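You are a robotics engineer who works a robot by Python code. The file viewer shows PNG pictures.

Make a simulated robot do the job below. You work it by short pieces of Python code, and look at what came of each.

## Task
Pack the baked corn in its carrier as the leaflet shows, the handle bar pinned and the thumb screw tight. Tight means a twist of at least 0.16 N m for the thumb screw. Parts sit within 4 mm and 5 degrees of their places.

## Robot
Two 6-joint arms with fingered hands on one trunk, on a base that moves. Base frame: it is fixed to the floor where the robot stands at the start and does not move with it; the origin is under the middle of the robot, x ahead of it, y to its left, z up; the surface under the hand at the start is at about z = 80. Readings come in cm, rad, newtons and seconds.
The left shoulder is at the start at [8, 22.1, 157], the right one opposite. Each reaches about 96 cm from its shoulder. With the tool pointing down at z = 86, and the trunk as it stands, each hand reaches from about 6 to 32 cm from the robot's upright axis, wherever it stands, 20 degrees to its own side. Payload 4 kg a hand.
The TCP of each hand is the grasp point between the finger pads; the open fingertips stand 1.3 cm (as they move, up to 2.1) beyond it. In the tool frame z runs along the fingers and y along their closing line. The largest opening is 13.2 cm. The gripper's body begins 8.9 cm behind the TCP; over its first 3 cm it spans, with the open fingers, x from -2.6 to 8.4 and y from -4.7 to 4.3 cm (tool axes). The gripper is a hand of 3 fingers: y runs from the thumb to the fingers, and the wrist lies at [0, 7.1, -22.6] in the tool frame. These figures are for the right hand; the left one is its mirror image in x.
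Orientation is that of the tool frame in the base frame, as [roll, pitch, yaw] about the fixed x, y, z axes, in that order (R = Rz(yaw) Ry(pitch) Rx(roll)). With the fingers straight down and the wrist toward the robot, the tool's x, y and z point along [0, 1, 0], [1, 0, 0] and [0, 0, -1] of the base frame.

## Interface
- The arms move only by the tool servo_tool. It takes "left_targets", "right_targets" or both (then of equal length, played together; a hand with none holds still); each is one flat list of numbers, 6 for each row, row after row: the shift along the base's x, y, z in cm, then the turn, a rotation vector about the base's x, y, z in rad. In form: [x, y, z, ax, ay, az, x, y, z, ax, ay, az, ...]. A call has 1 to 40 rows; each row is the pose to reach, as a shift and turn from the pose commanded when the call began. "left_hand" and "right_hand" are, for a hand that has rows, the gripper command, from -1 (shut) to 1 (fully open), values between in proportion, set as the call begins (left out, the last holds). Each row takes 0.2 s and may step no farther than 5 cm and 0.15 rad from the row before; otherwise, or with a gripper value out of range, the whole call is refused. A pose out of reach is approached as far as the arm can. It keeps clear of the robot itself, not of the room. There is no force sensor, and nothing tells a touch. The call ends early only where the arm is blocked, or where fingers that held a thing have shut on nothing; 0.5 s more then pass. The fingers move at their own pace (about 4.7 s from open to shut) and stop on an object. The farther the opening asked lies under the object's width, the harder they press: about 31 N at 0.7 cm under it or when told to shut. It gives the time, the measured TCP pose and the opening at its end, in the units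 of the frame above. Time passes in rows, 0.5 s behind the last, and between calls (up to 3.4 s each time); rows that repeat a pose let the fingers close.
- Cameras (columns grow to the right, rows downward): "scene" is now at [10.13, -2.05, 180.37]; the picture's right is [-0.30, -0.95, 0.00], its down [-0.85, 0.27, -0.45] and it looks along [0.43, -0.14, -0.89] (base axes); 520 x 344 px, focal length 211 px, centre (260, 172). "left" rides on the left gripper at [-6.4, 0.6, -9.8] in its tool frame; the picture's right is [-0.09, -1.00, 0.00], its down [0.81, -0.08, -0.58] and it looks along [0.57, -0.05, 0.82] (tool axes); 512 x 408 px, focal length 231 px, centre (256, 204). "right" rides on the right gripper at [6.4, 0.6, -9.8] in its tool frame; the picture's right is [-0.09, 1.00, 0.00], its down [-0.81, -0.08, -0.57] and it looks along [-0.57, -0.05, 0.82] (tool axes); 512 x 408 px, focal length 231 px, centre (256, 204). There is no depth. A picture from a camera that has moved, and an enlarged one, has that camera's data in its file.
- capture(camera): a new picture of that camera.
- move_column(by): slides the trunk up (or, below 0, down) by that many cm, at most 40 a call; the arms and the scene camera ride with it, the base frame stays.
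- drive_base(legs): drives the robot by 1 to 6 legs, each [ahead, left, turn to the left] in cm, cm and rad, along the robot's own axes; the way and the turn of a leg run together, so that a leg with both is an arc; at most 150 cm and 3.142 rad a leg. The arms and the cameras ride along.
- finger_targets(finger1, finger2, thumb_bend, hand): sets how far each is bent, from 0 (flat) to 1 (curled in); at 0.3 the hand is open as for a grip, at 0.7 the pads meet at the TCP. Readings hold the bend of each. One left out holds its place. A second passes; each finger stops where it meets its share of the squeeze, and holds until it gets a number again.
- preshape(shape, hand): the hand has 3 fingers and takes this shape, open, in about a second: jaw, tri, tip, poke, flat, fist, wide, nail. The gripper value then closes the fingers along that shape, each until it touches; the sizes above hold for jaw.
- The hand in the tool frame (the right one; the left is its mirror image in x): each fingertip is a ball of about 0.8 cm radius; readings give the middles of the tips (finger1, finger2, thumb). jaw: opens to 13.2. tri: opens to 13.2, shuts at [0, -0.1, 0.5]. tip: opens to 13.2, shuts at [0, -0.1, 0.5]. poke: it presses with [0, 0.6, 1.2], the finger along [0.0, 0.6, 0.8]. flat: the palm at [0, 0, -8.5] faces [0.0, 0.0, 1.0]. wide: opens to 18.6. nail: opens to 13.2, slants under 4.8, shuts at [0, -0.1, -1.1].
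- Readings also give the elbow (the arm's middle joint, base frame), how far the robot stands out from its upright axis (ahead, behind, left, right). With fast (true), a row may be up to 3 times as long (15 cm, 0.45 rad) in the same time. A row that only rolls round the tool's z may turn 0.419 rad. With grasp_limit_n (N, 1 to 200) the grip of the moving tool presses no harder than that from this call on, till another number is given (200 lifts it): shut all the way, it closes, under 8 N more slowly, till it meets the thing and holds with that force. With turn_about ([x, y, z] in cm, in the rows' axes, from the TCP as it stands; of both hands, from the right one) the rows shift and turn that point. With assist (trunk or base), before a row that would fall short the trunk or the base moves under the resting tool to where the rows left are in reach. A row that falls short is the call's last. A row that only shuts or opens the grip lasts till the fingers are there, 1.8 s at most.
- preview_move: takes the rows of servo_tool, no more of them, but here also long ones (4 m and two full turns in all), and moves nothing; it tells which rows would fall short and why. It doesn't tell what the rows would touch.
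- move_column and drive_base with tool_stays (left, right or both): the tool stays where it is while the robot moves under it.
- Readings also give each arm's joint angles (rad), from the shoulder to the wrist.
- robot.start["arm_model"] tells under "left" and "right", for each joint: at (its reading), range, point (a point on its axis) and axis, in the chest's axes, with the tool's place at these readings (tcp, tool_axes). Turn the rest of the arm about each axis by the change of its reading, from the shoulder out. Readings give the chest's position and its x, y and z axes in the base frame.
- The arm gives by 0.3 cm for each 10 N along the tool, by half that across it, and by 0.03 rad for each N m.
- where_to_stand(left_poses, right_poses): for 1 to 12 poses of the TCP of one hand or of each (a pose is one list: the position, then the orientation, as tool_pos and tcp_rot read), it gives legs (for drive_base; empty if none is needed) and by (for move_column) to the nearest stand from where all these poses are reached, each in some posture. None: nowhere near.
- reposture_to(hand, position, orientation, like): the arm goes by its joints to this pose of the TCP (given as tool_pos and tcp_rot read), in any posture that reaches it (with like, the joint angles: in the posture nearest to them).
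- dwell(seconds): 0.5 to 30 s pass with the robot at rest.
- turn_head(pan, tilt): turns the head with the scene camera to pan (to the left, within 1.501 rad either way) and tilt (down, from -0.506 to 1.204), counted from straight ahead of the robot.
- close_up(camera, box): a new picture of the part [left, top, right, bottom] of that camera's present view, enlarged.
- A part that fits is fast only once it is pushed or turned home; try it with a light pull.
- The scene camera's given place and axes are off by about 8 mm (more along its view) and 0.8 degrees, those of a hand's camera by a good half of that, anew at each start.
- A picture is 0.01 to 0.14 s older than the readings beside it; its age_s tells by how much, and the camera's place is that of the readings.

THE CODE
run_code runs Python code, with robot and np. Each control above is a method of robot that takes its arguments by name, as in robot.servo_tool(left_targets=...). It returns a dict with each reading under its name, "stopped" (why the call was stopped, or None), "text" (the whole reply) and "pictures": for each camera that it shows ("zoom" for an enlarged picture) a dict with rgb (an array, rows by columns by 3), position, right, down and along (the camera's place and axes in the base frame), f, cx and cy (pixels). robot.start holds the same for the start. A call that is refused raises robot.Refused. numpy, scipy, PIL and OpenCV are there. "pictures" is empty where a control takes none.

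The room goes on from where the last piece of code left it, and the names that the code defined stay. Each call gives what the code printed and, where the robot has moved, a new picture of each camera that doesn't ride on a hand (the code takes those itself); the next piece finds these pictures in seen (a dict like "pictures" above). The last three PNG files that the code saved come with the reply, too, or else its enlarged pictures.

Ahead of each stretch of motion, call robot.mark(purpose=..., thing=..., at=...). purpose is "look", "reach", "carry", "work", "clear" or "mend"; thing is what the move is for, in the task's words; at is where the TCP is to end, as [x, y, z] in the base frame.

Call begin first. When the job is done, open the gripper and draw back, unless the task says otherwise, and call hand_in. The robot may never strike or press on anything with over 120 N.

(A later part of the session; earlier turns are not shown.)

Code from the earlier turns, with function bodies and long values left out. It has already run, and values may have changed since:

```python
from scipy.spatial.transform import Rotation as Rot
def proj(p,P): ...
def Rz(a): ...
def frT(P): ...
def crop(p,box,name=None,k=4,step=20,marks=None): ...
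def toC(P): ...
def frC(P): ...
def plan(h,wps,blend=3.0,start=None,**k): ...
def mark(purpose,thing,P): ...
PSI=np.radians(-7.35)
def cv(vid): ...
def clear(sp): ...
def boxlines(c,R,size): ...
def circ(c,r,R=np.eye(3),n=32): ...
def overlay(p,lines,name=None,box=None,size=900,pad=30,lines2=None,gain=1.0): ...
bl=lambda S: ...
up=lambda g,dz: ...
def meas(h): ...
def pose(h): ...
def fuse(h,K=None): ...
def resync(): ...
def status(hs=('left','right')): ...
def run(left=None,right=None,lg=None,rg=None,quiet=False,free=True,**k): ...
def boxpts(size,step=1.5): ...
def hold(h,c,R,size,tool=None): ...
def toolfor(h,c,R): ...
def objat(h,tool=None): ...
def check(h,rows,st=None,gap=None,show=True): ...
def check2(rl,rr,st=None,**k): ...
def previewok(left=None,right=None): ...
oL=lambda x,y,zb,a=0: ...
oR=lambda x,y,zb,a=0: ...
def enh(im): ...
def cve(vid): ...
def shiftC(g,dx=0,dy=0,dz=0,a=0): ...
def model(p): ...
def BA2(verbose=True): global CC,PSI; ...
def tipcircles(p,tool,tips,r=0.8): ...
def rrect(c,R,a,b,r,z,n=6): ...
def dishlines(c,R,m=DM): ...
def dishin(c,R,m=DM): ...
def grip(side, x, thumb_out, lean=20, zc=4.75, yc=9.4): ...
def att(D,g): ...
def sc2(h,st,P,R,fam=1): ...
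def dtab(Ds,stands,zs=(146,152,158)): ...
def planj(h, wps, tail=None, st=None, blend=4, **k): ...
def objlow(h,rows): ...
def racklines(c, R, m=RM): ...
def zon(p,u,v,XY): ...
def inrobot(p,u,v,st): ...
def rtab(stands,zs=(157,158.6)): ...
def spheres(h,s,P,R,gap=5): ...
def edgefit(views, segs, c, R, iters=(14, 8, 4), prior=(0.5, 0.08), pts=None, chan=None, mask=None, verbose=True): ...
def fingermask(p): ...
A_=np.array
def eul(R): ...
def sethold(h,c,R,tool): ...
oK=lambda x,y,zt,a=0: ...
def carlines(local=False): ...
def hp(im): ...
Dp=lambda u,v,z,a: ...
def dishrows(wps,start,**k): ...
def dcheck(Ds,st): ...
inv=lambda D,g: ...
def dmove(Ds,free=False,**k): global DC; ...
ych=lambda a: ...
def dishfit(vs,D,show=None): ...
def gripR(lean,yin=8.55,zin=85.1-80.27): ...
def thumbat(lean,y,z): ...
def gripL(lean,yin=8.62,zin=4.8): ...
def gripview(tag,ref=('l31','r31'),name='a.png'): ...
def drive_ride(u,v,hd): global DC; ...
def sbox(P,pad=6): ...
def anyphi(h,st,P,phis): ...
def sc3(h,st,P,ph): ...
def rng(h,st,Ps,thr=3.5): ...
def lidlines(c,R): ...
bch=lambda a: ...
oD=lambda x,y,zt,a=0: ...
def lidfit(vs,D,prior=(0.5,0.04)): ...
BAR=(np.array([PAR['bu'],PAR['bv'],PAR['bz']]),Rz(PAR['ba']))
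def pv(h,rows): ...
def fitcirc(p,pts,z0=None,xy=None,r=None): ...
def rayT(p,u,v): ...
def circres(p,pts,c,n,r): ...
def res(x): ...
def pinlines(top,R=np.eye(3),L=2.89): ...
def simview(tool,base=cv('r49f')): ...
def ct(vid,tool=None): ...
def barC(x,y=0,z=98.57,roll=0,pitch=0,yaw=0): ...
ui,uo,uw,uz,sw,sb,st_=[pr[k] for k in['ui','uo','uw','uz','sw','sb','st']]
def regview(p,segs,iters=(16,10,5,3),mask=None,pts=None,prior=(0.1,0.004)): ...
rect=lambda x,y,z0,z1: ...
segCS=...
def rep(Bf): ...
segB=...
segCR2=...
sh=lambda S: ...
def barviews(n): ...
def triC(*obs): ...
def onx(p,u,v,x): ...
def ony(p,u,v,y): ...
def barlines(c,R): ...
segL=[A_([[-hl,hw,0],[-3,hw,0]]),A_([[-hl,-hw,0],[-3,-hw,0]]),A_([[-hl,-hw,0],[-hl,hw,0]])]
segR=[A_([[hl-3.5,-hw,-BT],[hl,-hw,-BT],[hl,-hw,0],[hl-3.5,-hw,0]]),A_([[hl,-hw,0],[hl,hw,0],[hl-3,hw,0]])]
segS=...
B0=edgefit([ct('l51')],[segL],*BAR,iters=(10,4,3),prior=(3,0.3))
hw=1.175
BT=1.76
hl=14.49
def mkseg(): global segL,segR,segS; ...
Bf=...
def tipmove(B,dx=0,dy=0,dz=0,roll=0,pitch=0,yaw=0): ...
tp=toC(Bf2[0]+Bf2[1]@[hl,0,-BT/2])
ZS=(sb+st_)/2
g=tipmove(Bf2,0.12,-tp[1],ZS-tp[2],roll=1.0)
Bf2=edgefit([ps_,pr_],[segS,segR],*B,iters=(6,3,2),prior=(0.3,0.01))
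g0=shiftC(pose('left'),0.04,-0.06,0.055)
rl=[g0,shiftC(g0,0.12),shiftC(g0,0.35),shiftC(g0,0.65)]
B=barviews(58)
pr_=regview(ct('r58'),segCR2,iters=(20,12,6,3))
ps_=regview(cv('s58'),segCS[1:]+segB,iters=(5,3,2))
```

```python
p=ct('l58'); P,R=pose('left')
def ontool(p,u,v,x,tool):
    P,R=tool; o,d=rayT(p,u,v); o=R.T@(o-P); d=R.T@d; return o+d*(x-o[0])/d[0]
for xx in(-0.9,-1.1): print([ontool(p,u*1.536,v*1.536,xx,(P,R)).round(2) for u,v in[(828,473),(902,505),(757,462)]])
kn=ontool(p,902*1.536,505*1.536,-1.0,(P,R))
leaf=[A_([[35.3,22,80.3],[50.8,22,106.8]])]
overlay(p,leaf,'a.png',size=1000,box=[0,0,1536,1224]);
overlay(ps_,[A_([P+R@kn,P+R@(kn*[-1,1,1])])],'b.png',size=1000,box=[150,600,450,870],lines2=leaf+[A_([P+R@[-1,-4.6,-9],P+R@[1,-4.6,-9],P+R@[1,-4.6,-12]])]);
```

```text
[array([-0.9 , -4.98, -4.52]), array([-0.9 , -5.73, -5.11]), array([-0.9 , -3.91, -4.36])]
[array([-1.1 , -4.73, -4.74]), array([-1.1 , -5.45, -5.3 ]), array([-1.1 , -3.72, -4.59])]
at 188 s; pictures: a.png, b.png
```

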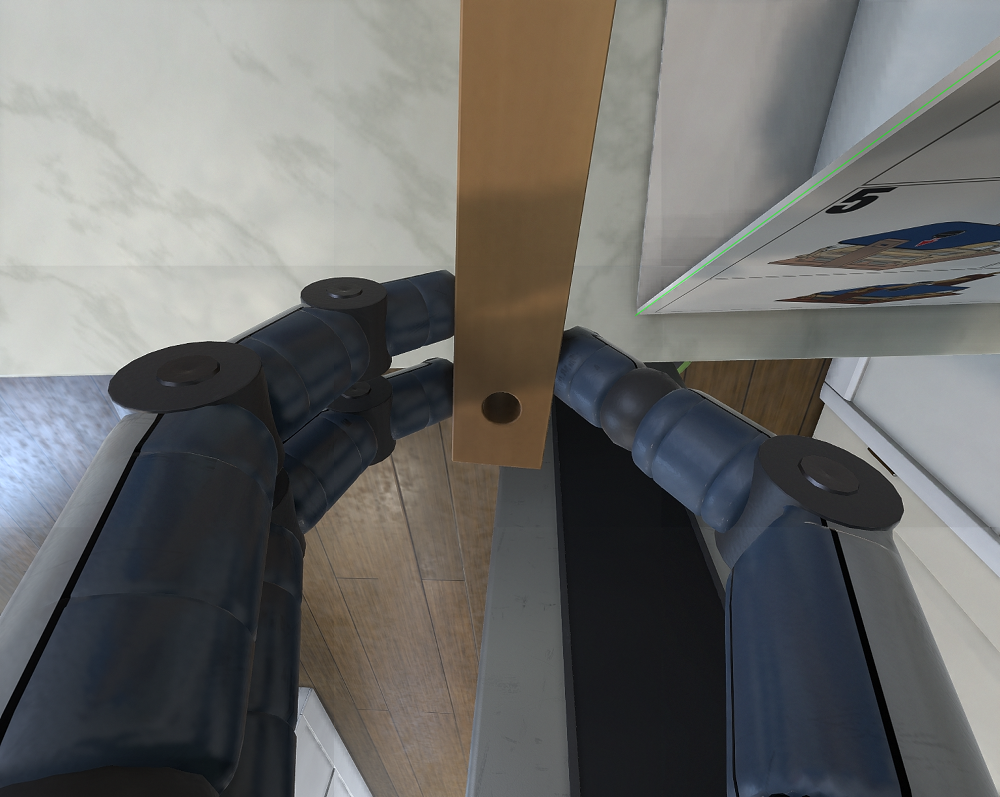

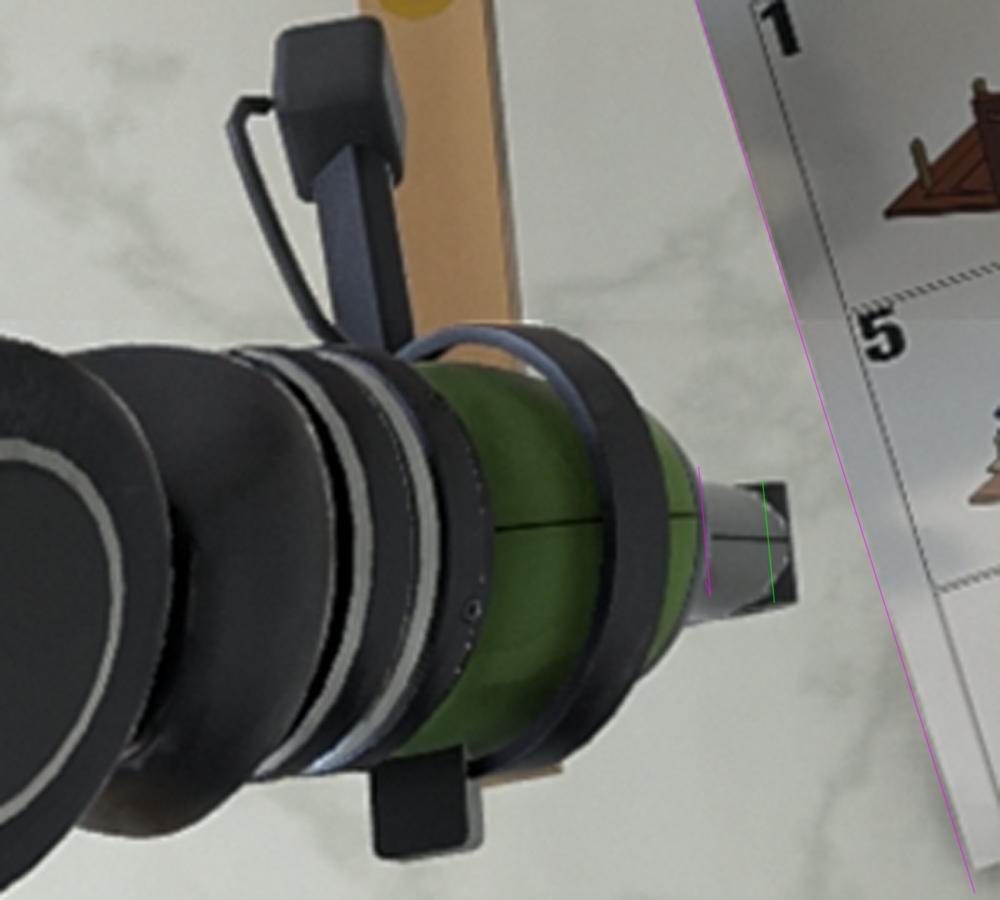

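```python
segR2=[A_([[hl-3.9,-hw,-BT],[hl-.7,-hw,-BT]]),A_([[hl-.7,-hw,0],[hl-3.9,-hw,0]]),A_([[hl-.7,hw,0],[hl-3.5,hw,0]]),circ(np.array([12.66,0,0]),.49)]
segS2=[A_([[-2,hw,0],[hl-.8,hw,0]]),A_([[-5,-hw,0],[hl-.8,-hw,0]]),A_([[-5,-hw,-BT],[hl-6,-hw,-BT]]),circ(np.array([12.66,0,0]),.5)]
Bf2=edgefit([ps_,pr_],[segS2,segR2],*B,iters=(8,4,2),prior=(0.3,0.01)); rep(Bf2); print(toC(Bf2[0]+Bf2[1]@[hl,0,-BT/2])-[0,0,ZS])
sethold('left',*Bf2,pose('left'))
def barS(x,yaw=0,roll=0,pitch=0,y=0,dz=0):
    R=Rz(PSI)@Rot.from_euler('xyz',[roll,pitch,yaw],degrees=True).as_matrix()
    return toolfor('left',frC(np.array([-11.05,y,ZS+dz]))+R@[x+11.05,0,BT/2],R)
def thumbclear(P,R):
    sp=[(*(P+R@[x,y,z_]),1.0) for x in(-.5,0,.5) for y,z_ in np.linspace([-4.9,-4.6],[-3.5,-10],8)]+[(*(P+R@[0,-2,z_]),2.7) for z_ in(-10,-11,-12)]
    return clear(np.array(sp))['leaf']
yawp=lambda x:np.interp(x,[-25.9,-21,-14,-9],[0.3,-3.2,-3.2,0]); rollp=lambda x:np.interp(x,[-25.9,-21,-14,-9],[0.4,-1,-1,0])
for x in np.arange(-25,-8,1.): print(x,round(thumbclear(*barS(x)),2),round(thumbclear(*barS(x,yawp(x),rollp(x))),2))
```

```text
edgefit n [142, 55] median res 0.29 d [-0.09  0.04  0.02] [0.28 0.06 0.08]
centre [-25.845  -0.145  98.565] eul [ 0.76 -0.34  0.48] tip [-11.356  -0.022  98.652] grip [-37.445  -0.242  98.496]
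[-11.351  -0.011   0.051]
-25.0 4.98 5.03
-24.0 4.14 4.34
-23.0 3.29 3.69
-22.0 2.46 3.09
-21.0 1.65 2.57
-20.0 0.88 1.92
-19.0 0.25 1.4
-18.0 -0.01 1.12
-17.0 0.01 1.06
-16.0 0.13 1.09
-15.0 0.31 1.25
-14.0 0.49 1.41
-13.0 0.87 1.43
-12.0 1.5 1.81
-11.0 2.17 2.36
-10.0 2.93 3.01
-9.0 3.77 3.77
at 188 s; pictures: none, as the robot has not moved
```

```python
yawp=lambda x:np.interp(x,[-25.9,-21,-14,-9],[0.3,-2.7,-2.7,0])
def slide(x1,v=1.5):
    x0=toC(objat('left',pose('left'))[0])[0]; xs=np.linspace(x0,x1,6)[1:]
    rl=plan('left',[barS(x,yawp(x),rollp(x),dz=-0.02) for x in xs],blend=0.4,v=v,vstart=0.7,vend=0.6)
    return rl
rl=slide(-21.8); check2(rl,[pose('right')]); 
r=run(left=rl,free=False)
B=barviews(59)
pr_=regview(ct('r59'),segCR2,iters=(20,12,6,3)); ps_=regview(cv('s59'),segCS[1:]+segB,iters=(5,3,2))
overlay(pr_,barlines(*B),'b.png',size=900,box=[650,50,1330,650],lines2=carlines());
overlay(ps_,barlines(*B),'c.png',size=1100,pad=60,lines2=carlines());
```

```text
left 4 rows; margin 0.35 jump 0.05 zmin 96.4 {'wall': 45.0, 'leaf': 3.9, 'upr': 15.2, 'dow': 27.4} ('obj', {'wall': 27.2, 'leaf': 5.1, 'upr': 0.0, 'dow': 14.4}) q_end [-0.36 -0.53  0.    2.17  0.63 -1.49  1.73]
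right 1 rows; margin 0.45 jump 0.00 zmin 102.1 {'wall': 34.6, 'leaf': 4.1, 'upr': 14.4, 'dow': 15.2} ('obj', {'wall': 39.0, 'leaf': 8.6, 'upr': 16.2, 'dow': 12.3}) q_end [-0.49 -0.23  0.    2.11 -0.59 -1.51 -2.17]
arm-arm 15.1
t 189.5 stopped None stand [ 19.92  20.03  -0.   156.54]
  left [45.66 29.41 97.97] [259.26  -2.46  -3.01] err [ 0.05 -0.1   0.06] [ 0.01 -0.04  0.03] open 2.16 q [-0.37 -0.53  0.    2.17  0.63 -1.48  1.73]
edgefit n [71] median res 0.05 d [-0.13  0.06 -0.15] [-0.17  0.09  0.22]
edgefit n [215] median res 0.40 d [ 0.04  0.01 -0.05] [-0.08  0.11 -0.11]
at 190 s; pictures: scene, b.png, c.png
```

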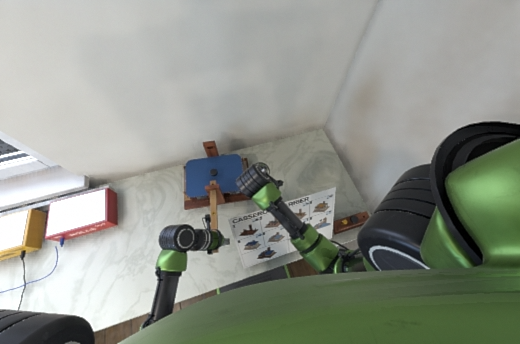

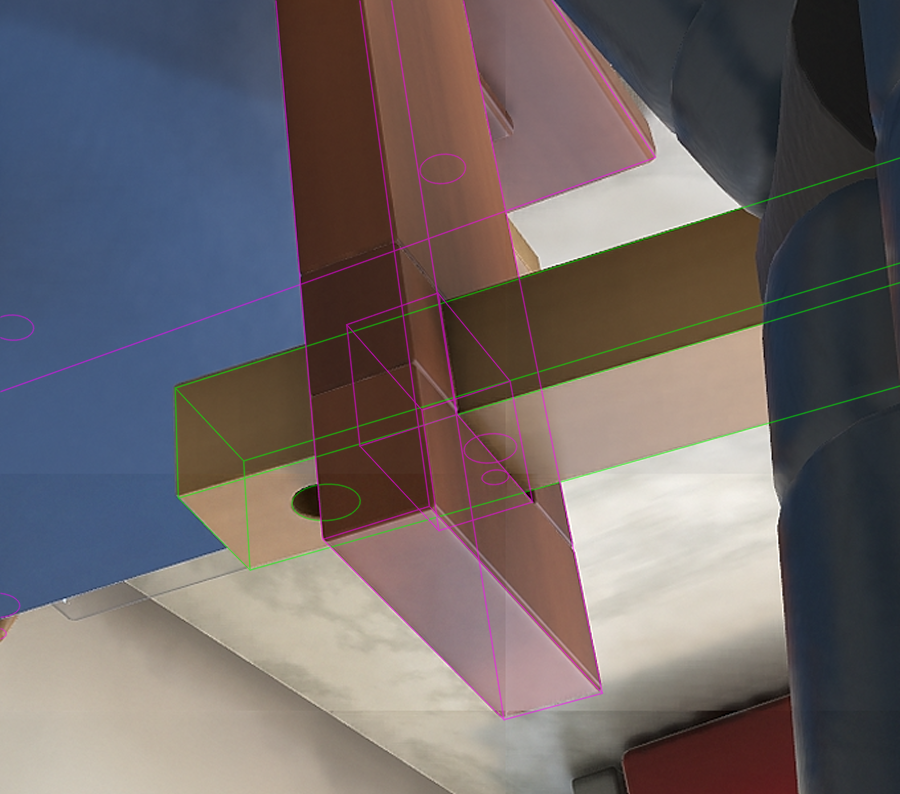

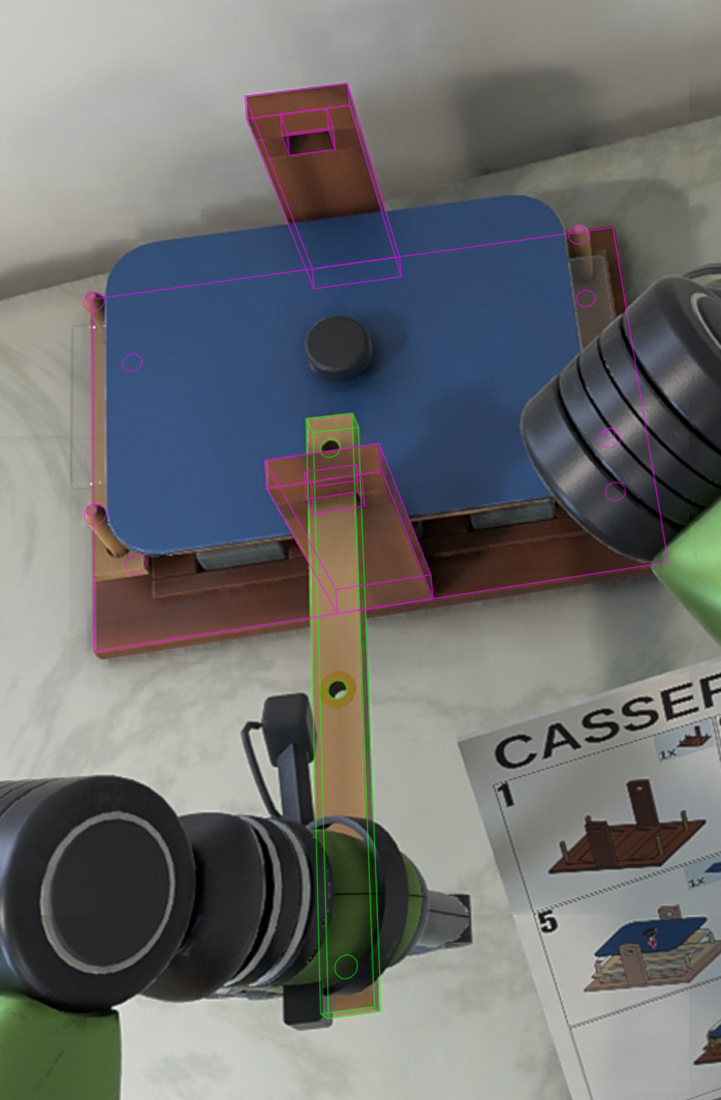

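```python
rl=slide(-11.6,v=1.8); check2(rl,[pose('right')]); print([round(thumbclear(*x),2) for x in rl])
r=run(left=rl,free=False)
B=barviews(60)
pr_=regview(ct('r60'),segCR2,iters=(20,12,6,3)); ps_=regview(cv('s60'),segCS[1:]+segB,iters=(5,3,2))
overlay(pr_,barlines(*B),'b.png',size=1200,box=[0,0,1380,1008],lines2=carlines());
overlay(ps_,barlines(*B),'c.png',size=1100,pad=60,lines2=carlines()+leaf);
```

```text
left 7 rows; margin 0.41 jump 0.05 zmin 96.4 {'wall': 35.0, 'leaf': 1.4, 'upr': 7.3, 'dow': 19.4} ('obj', {'wall': 17.2, 'leaf': 5.9, 'upr': 0.0, 'dow': 14.4}) q_end [-0.3  -0.25  0.    1.98  0.63 -1.59  1.75]
right 1 rows; margin 0.45 jump 0.00 zmin 102.1 {'wall': 34.6, 'leaf': 4.1, 'upr': 14.4, 'dow': 15.2} ('obj', {'wall': 39.0, 'leaf': 8.6, 'upr': 16.2, 'dow': 12.3}) q_end [-0.49 -0.23  0.    2.11 -0.59 -1.51 -2.17]
arm-arm 11.0
[np.float64(2.12), np.float64(1.22), np.float64(0.9), np.float64(1.03), np.float64(1.27), np.float64(1.55), np.float64(2.01)]
t 191.5 stopped None stand [ 19.98  19.96  -0.   156.47]
  left [55.59 27.52 97.95] [259.83  -2.52  -3.3 ] err [-0.04 -0.12  0.04] [ 0.03 -0.11 -0.19] open 2.16 q [-0.31 -0.26  0.    1.98  0.63 -1.58  1.74]
edgefit n [72] median res 0.05 d [-0.19  0.07 -0.11] [-0.19  0.06  0.24]
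edgefit n [187] median res 0.18 d [ 0.07  0.01 -0.11] [-0.08 -0.02 -0.2 ]
at 192 s; pictures: scene, b.png, c.png
```

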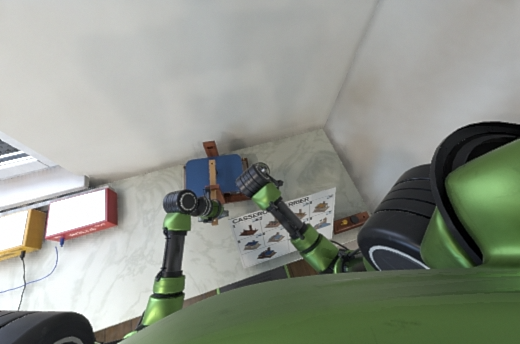

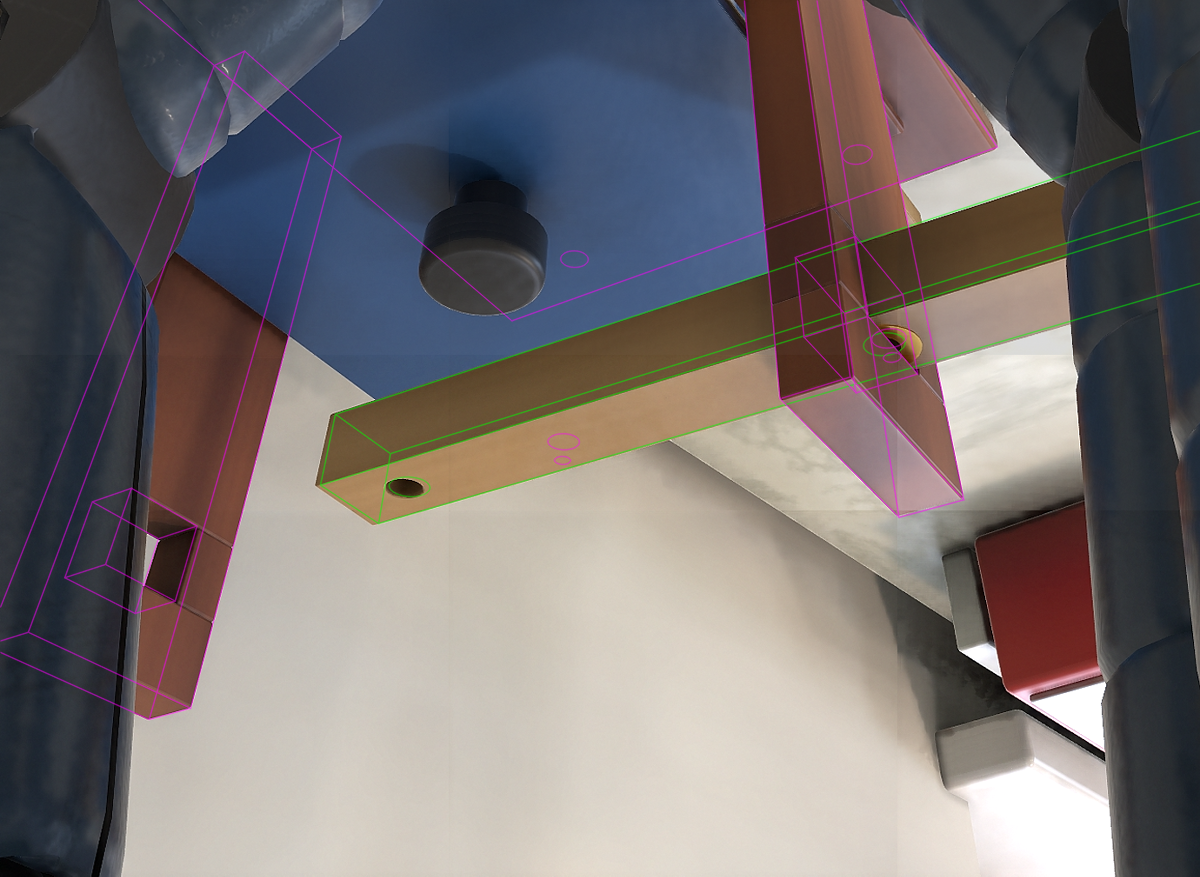

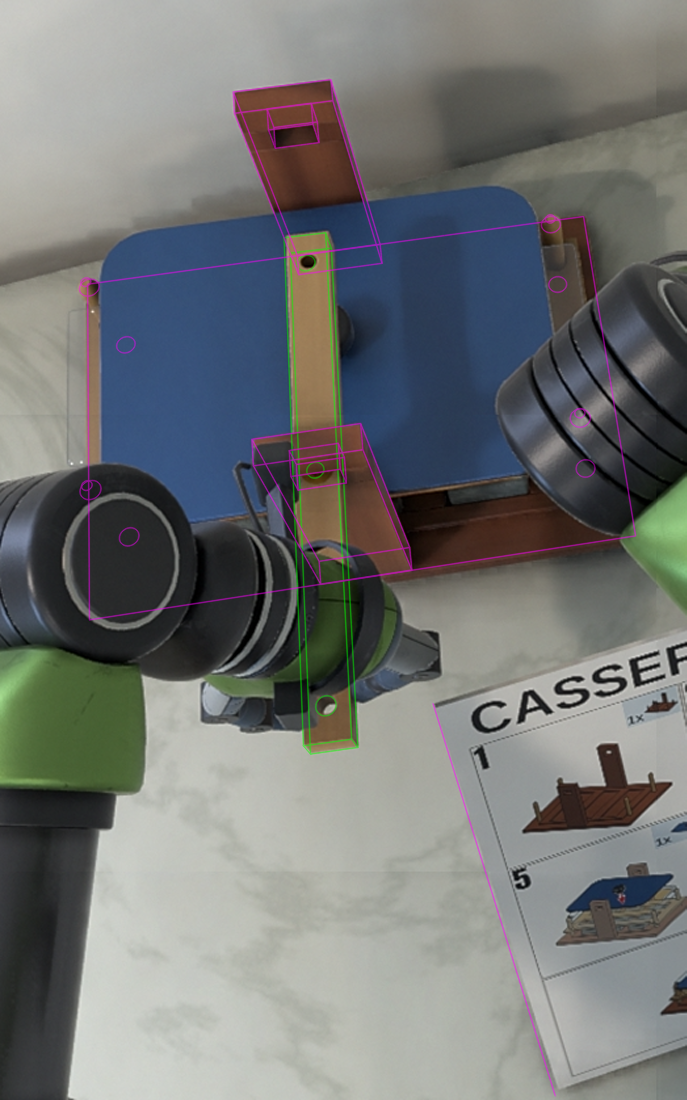

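```python
segR3=[A_([[3,-hw,-BT],[hl,-hw,-BT],[hl,-hw,0],[3,-hw,0]]),A_([[hl,-hw,0],[hl,hw,0],[4,hw,0]])]
segS3=[A_([[3,hw,0],[hl,hw,0],[hl,-hw,0],[3,-hw,0]]),circ(np.array([12.66,0,0]),.5),circ(np.array([-12.66,0,0]),.5)]
Bf2=edgefit([ps_,pr_],[segS3,segR3],*B,iters=(6,4,2),prior=(0.3,0.01)); rep(Bf2); rep(B)
sethold('left',*Bf2,pose('left'))
rl=slide(-4.7,v=1.8); check2(rl,[pose('right')])
r=run(left=rl,free=False)
B=barviews(61)
segCS2=[segCS[1],segCS[3],A_([[-11.81,-4,81.6],[-11.81,-14,81.6]]),A_([[11.81,-13,81.6],[11.81,-16.85,81.6],[8,-16.85,81.6]])]
pr_=regview(ct('r61'),segCR2,iters=(20,12,6,3)); ps_=regview(cv('s61'),segCS2[1:],iters=(5,3,2))
overlay(pr_,barlines(*B),'b.png',size=1200,box=[0,0,1380,1008],lines2=carlines());
overlay(ps_,barlines(*B),'c.png',size=1100,pad=60,lines2=carlines());
```

```text
edgefit n [124, 91] median res 0.46 d [ 0.02 -0.1   0.1 ] [ 0.12  0.08 -0.18]
centre [-11.563  -0.078  98.684] eul [-0.41  0.09 -1.59] tip [ 2.921 -0.479 98.66 ] grip [-23.159   0.243  98.703]
centre [-11.6     0.021  98.58 ] eul [-0.52  0.   -1.4 ] tip [ 2.886 -0.334 98.58 ] grip [-23.196   0.306  98.58 ]
left 5 rows; margin 0.41 jump 0.05 zmin 96.3 {'wall': 28.2, 'leaf': 2.7, 'upr': 2.2, 'dow': 15.2} ('obj', {'wall': 10.3, 'leaf': 7.5, 'upr': 0.0, 'dow': 14.5}) q_end [-0.28 -0.07  0.    1.82  0.62 -1.6   1.75]
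right 1 rows; margin 0.45 jump 0.00 zmin 102.1 {'wall': 34.5, 'leaf': 4.1, 'upr': 14.4, 'dow': 15.2} ('obj', {'wall': 39.0, 'leaf': 8.6, 'upr': 16.2, 'dow': 12.3}) q_end [-0.5  -0.23  0.    2.12 -0.59 -1.51 -2.17]
arm-arm 9.9
t 193.0 stopped None stand [ 20.04  19.93  -0.   156.47]
  left [62.5  26.49 97.74] [261.6   -2.69  -3.7 ] err [ 0.1  -0.04 -0.05] [ 0.01 -0.19  0.01] open 2.16 q [-0.29 -0.08  0.    1.82  0.62 -1.58  1.76]
edgefit n [64] median res 0.41 d [-0.18  0.08 -0.12] [-0.19  0.06  0.22]
edgefit n [116] median res 0.46 d [ 0.02 -0.04 -0.04] [-0.16  0.    0.  ]
at 193 s; pictures: scene, b.png, c.png
```

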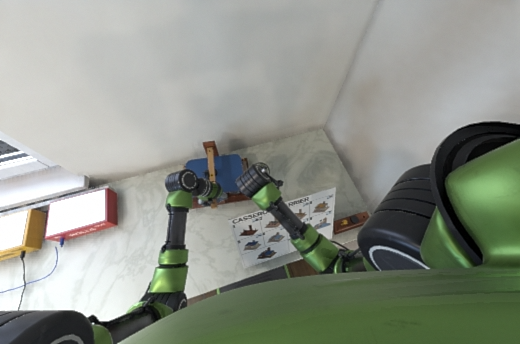

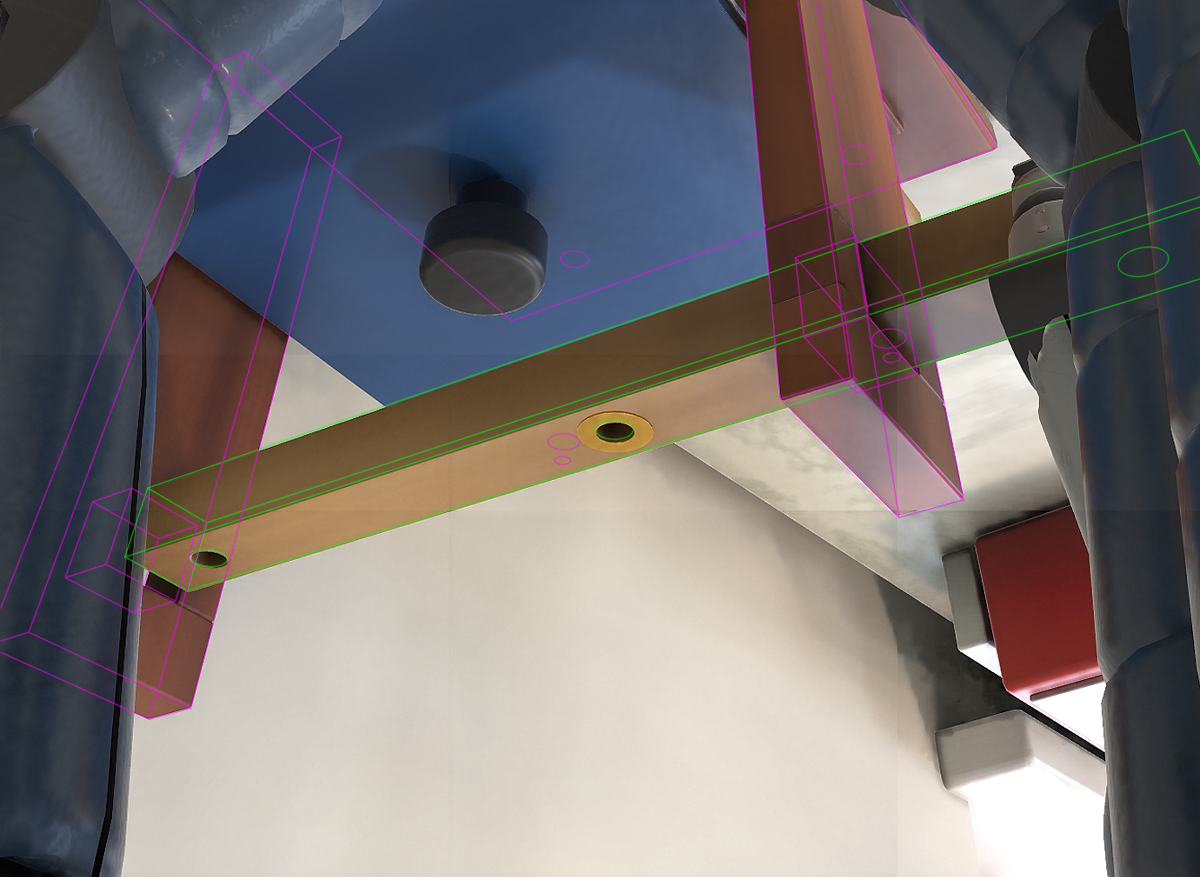

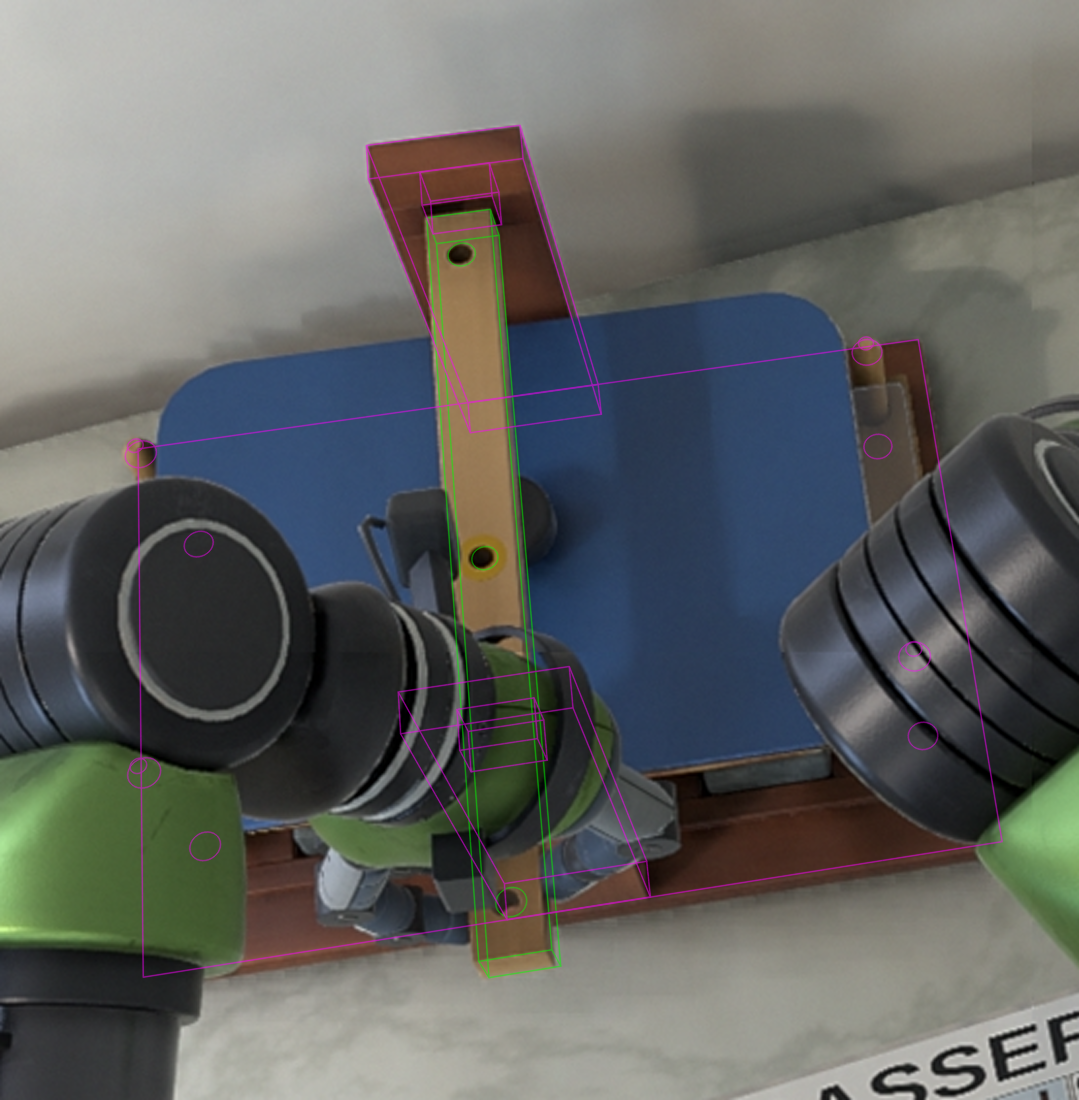

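```python
segCR3=[segCR2[0],A_([[ui,uw,91],[ui,uw,95.5]]),A_([[ui,uw,98.2],[ui,uw,uz],[uo,uw,uz],[uo,2.2,uz]]),A_([[ui,uw,st_],[ui,0,st_]])]
pr_=regview(ct('r61'),segCR3,iters=(20,12,6,3))
segR4=[A_([[-3,-hw,-BT],[hl-.5,-hw,-BT]]),A_([[hl-1,-hw,0],[-3,-hw,0]]),A_([[hl,-0.2,0],[hl,hw,0],[-2,hw,0]])]
segS4=[A_([[5,hw,0],[hl,hw,0],[hl,-hw,0],[-2,-hw,0]]),circ(np.array([12.66,0,0]),.5),circ(np.array([-12.66,0,0]),.5)]
Bf2=edgefit([ps_,pr_],[segS4,segR4],*B,iters=(6,4,2),prior=(0.3,0.01)); rep(Bf2); print(toC(Bf2[0]+Bf2[1]@[hl,0,-BT/2])-[0,0,ZS])
overlay(pr_,barlines(*Bf2),'b.png',size=1100,box=[140,530,320,750],lines2=carlines(),gain=1.3);
uv=proj(ps_,frT(frC(np.array([10,0,98.]))))
crop(ps_,[uv[0]-45,uv[1]-45,uv[0]+45,uv[1]+40],'c.png',k=11,step=5);
crop(pr_,[140,590,280,730],'a.png',k=7,step=10);
```

```text
edgefit n [66] median res 0.41 d [-0.18  0.08 -0.11] [-0.16  0.03  0.22]
edgefit n [130, 127] median res 0.33 d [ 0.04  0.12 -0.04] [-0.22 -0.16 -0.25]
centre [-4.677  0.124 98.538] eul [-0.2  -0.19 -0.25] tip [ 9.813  0.061 98.586] grip [-16.277   0.174  98.5  ]
[ 9.816  0.058 -0.015]
at 193 s; pictures: b.png, c.png, a.png
```

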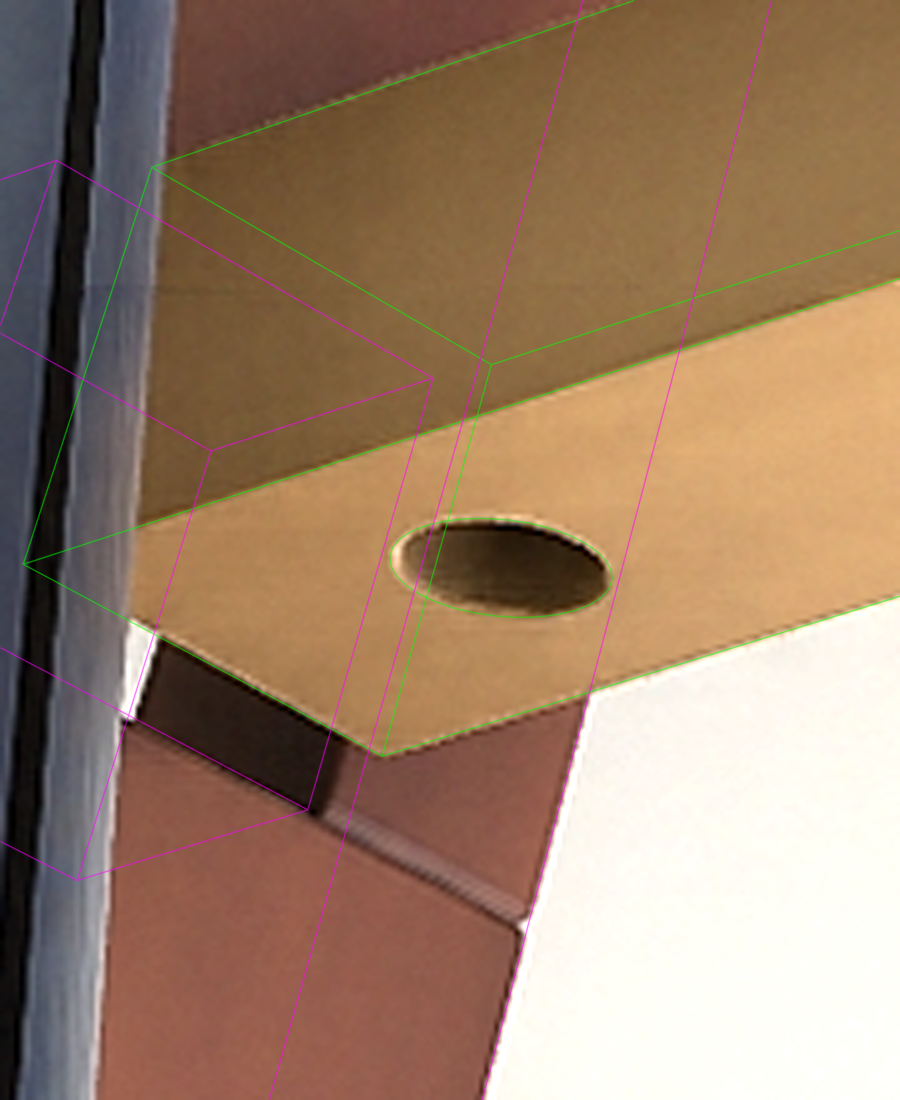

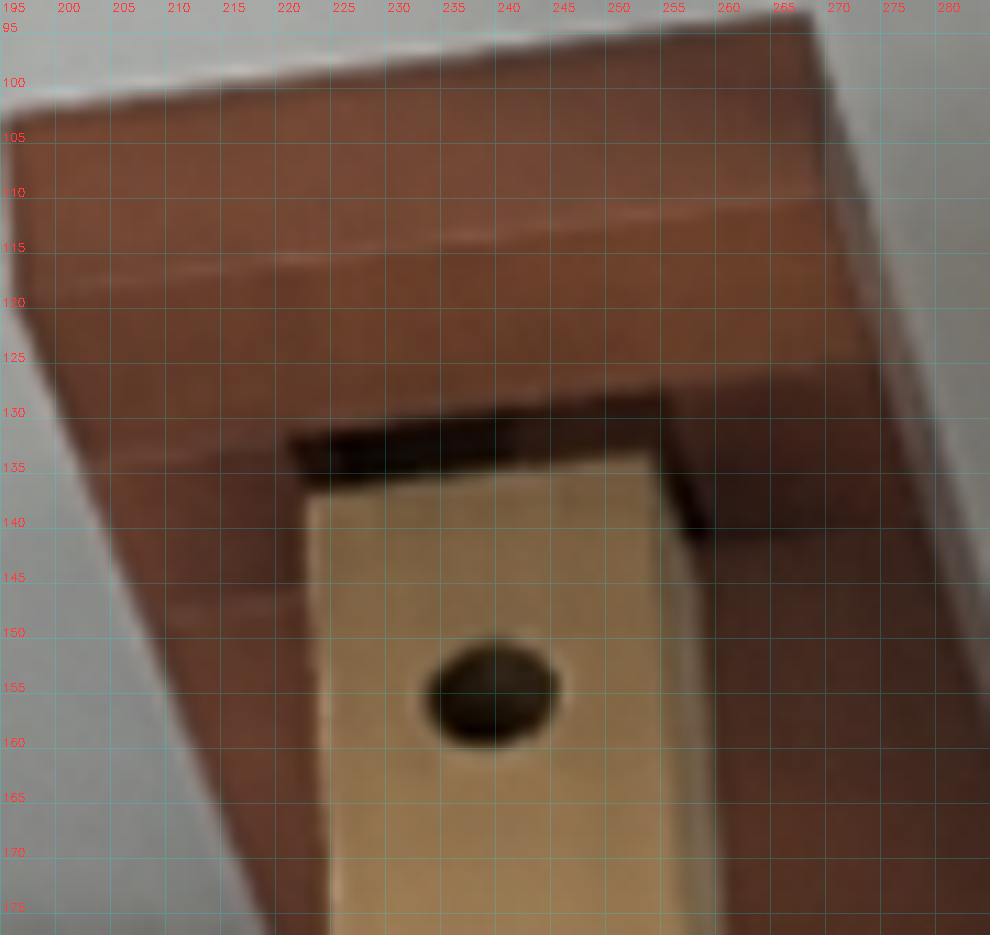

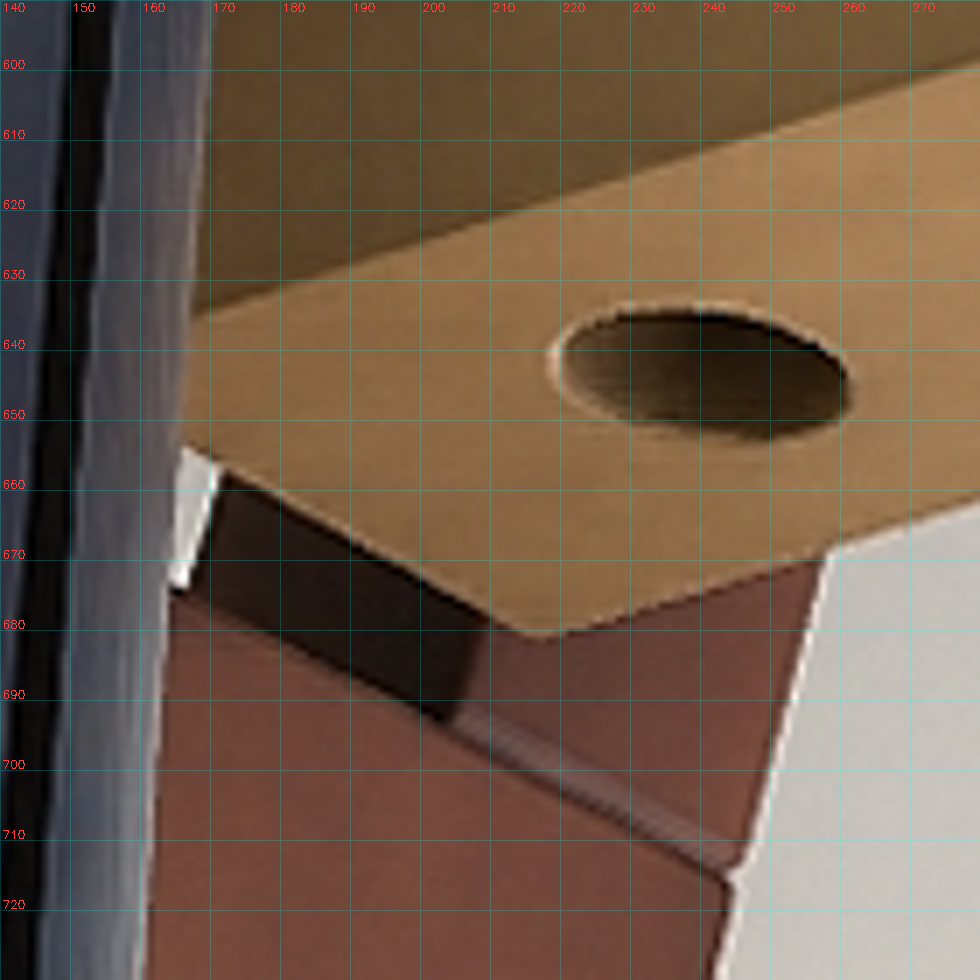

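```python
sethold('left',*Bf2,pose('left'))
g0=shiftC(pose('left'),0.1,-0.07,0.02)
rl=[g0,shiftC(g0,0.22),shiftC(g0,0.5),shiftC(g0,0.8)]
r=run(left=rl,free=False)
B=barviews(62)
pr_=regview(ct('r62'),segCR3,iters=(20,12,6,3)); ps_=regview(cv('s62'),segCS2[1:],iters=(5,3,2))
overlay(pr_,barlines(*B),'b.png',size=800,box=[140,530,320,750],lines2=carlines(),gain=1.3);
crop(ps_,[uv[0]-45,uv[1]-45,uv[0]+45,uv[1]+40],'c.png',k=9,step=5);
overlay(ct('l62'),barlines(*B),'a.png',size=1100,box=[0,0,1536,1224],lines2=carlines());
```

```text
t 194.1 stopped None stand [ 19.8   20.1    0.01 156.58]
  left [62.95 26.28 97.95] [261.66  -2.52  -3.7 ] err [-0.33 -0.06  0.14] [ 0.03 -0.02  0.07] open 2.2 q [-0.28 -0.06  0.    1.79  0.62 -1.59  1.75]
edgefit n [67] median res 0.29 d [-0.03  0.08 -0.19] [-0.16  0.07  0.17]
edgefit n [116] median res 0.44 d [-0.02 -0.02 -0.04] [-0.15  0.03 -0.  ]
at 194 s; pictures: scene, b.png, c.png, a.png
```

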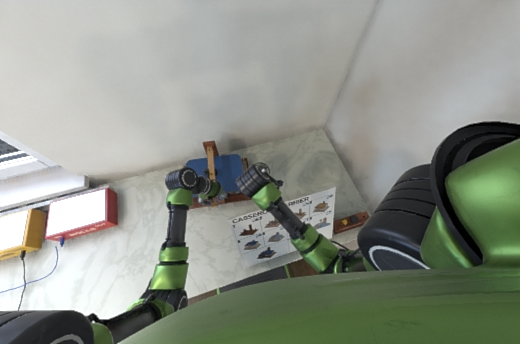

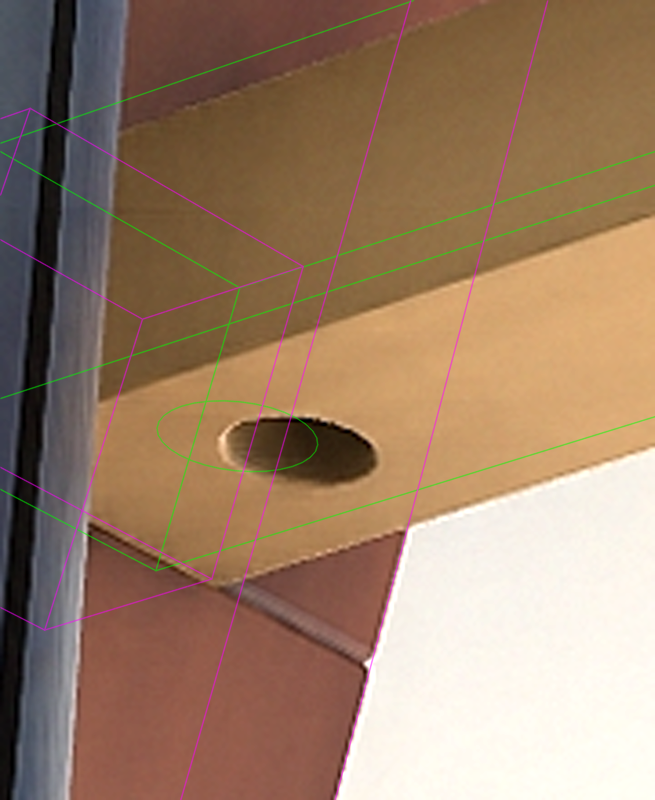

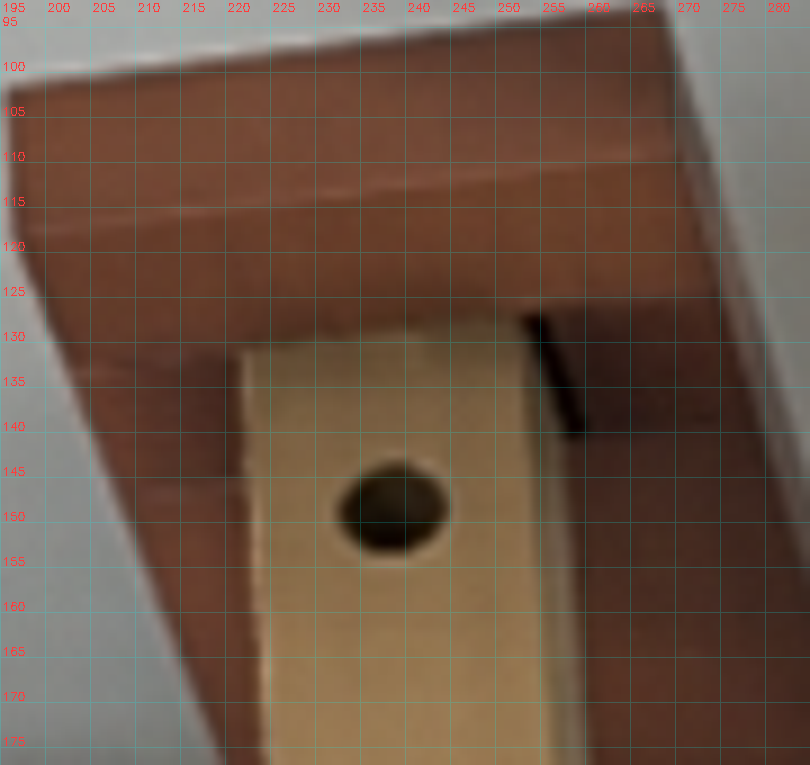

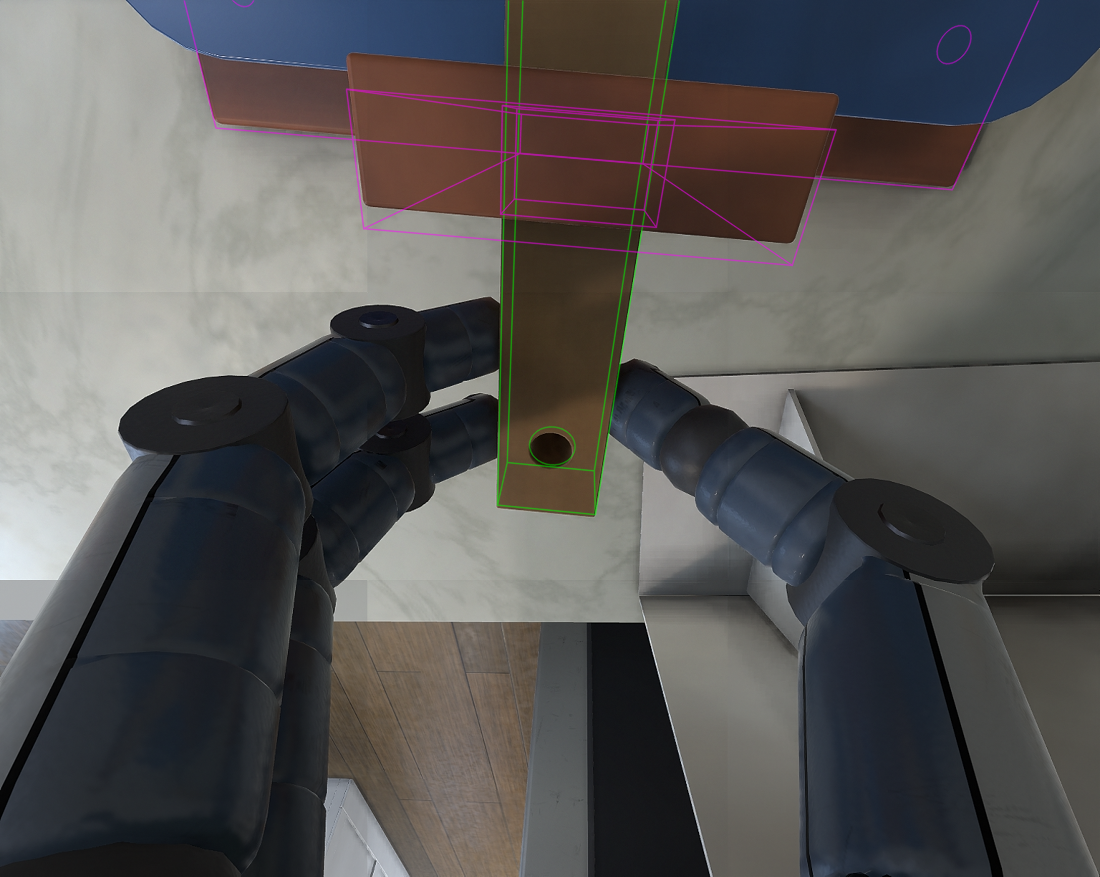

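```python
def pivot(g,dx=0,ty=0,tz=0,y=0,z=0):
    c=frC(np.array([-11.05,0,ZS])); Q=Rz(PSI)@Rot.from_rotvec([0,-tz/21.35,ty/21.35]).as_matrix()@Rz(-PSI)
    return (c+Q@(g[0]-c)+Rz(PSI)@[dx,y,z],Q@g[1])
g=pivot(pose('left'),-0.42,-0.03,-0.06,y=-0.03,z=-0.04)
mark('mend','handle bar',g[0])
r=run(left=plan('left',[g],n=2),free=False)
def farlook(n):
    global B,pr_,ps_,Bf2
    B=barviews(n)
    pr_=regview(ct('r%d'%n),segCR3,iters=(20,12,6,3)); ps_=regview(cv('s%d'%n),segCS2[1:],iters=(5,3,2))
    segR4=[A_([[-3,-hw,-BT],[hl-1.5,-hw,-BT]]),A_([[hl-2,-hw,0],[-3,-hw,0]]),A_([[hl-.6,hw,0],[-2,hw,0]]),circ(np.array([12.66,0,0]),.49)]
    segS4=[A_([[5,hw,0],[hl-.6,hw,0]]),A_([[hl-.6,-hw,0],[-2,-hw,0]]),circ(np.array([12.66,0,0]),.5),circ(np.array([-12.66,0,0]),.5)]
    Bf2=edgefit([ps_,pr_],[segS4,segR4],*B,iters=(10,6,4,2),prior=(0.3,0.01)); rep(Bf2); print(toC(Bf2[0]+Bf2[1]@[hl,0,-BT/2])-[0,0,ZS])
    overlay(pr_,barlines(*Bf2),'b.png',size=800,box=[140,530,320,750],lines2=carlines(),gain=1.3);
    crop(ps_,[uv[0]-45,uv[1]-45,uv[0]+45,uv[1]+40],'c.png',k=9,step=5);
farlook(63)
```

```text
t 194.9 stopped None stand [ 19.93  20.12  -0.01 156.49]
  left [62.91 26.24 97.92] [261.66  -2.29  -3.7 ] err [ 0.05 -0.13  0.14] [0.04 0.05 0.15] open 2.2 q [-0.29 -0.06  0.    1.8   0.62 -1.59  1.76]
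edgefit n [67] median res 0.47 d [-0.12  0.07 -0.15] [-0.14  0.01  0.16]
edgefit n [116] median res 0.48 d [ 0.04 -0.04 -0.05] [-0.11 -0.04  0.02]
edgefit n [119, 142] median res 0.38 d [-0.07  0.13  0.1 ] [-0.23 -0.53  0.39]
centre [-4.277  0.132 98.6  ] eul [-0.36 -0.58  0.06] tip [10.212  0.147 98.747] grip [-15.876   0.119  98.483]
[10.221  0.142  0.146]
at 195 s; pictures: scene, b.png, c.png
```

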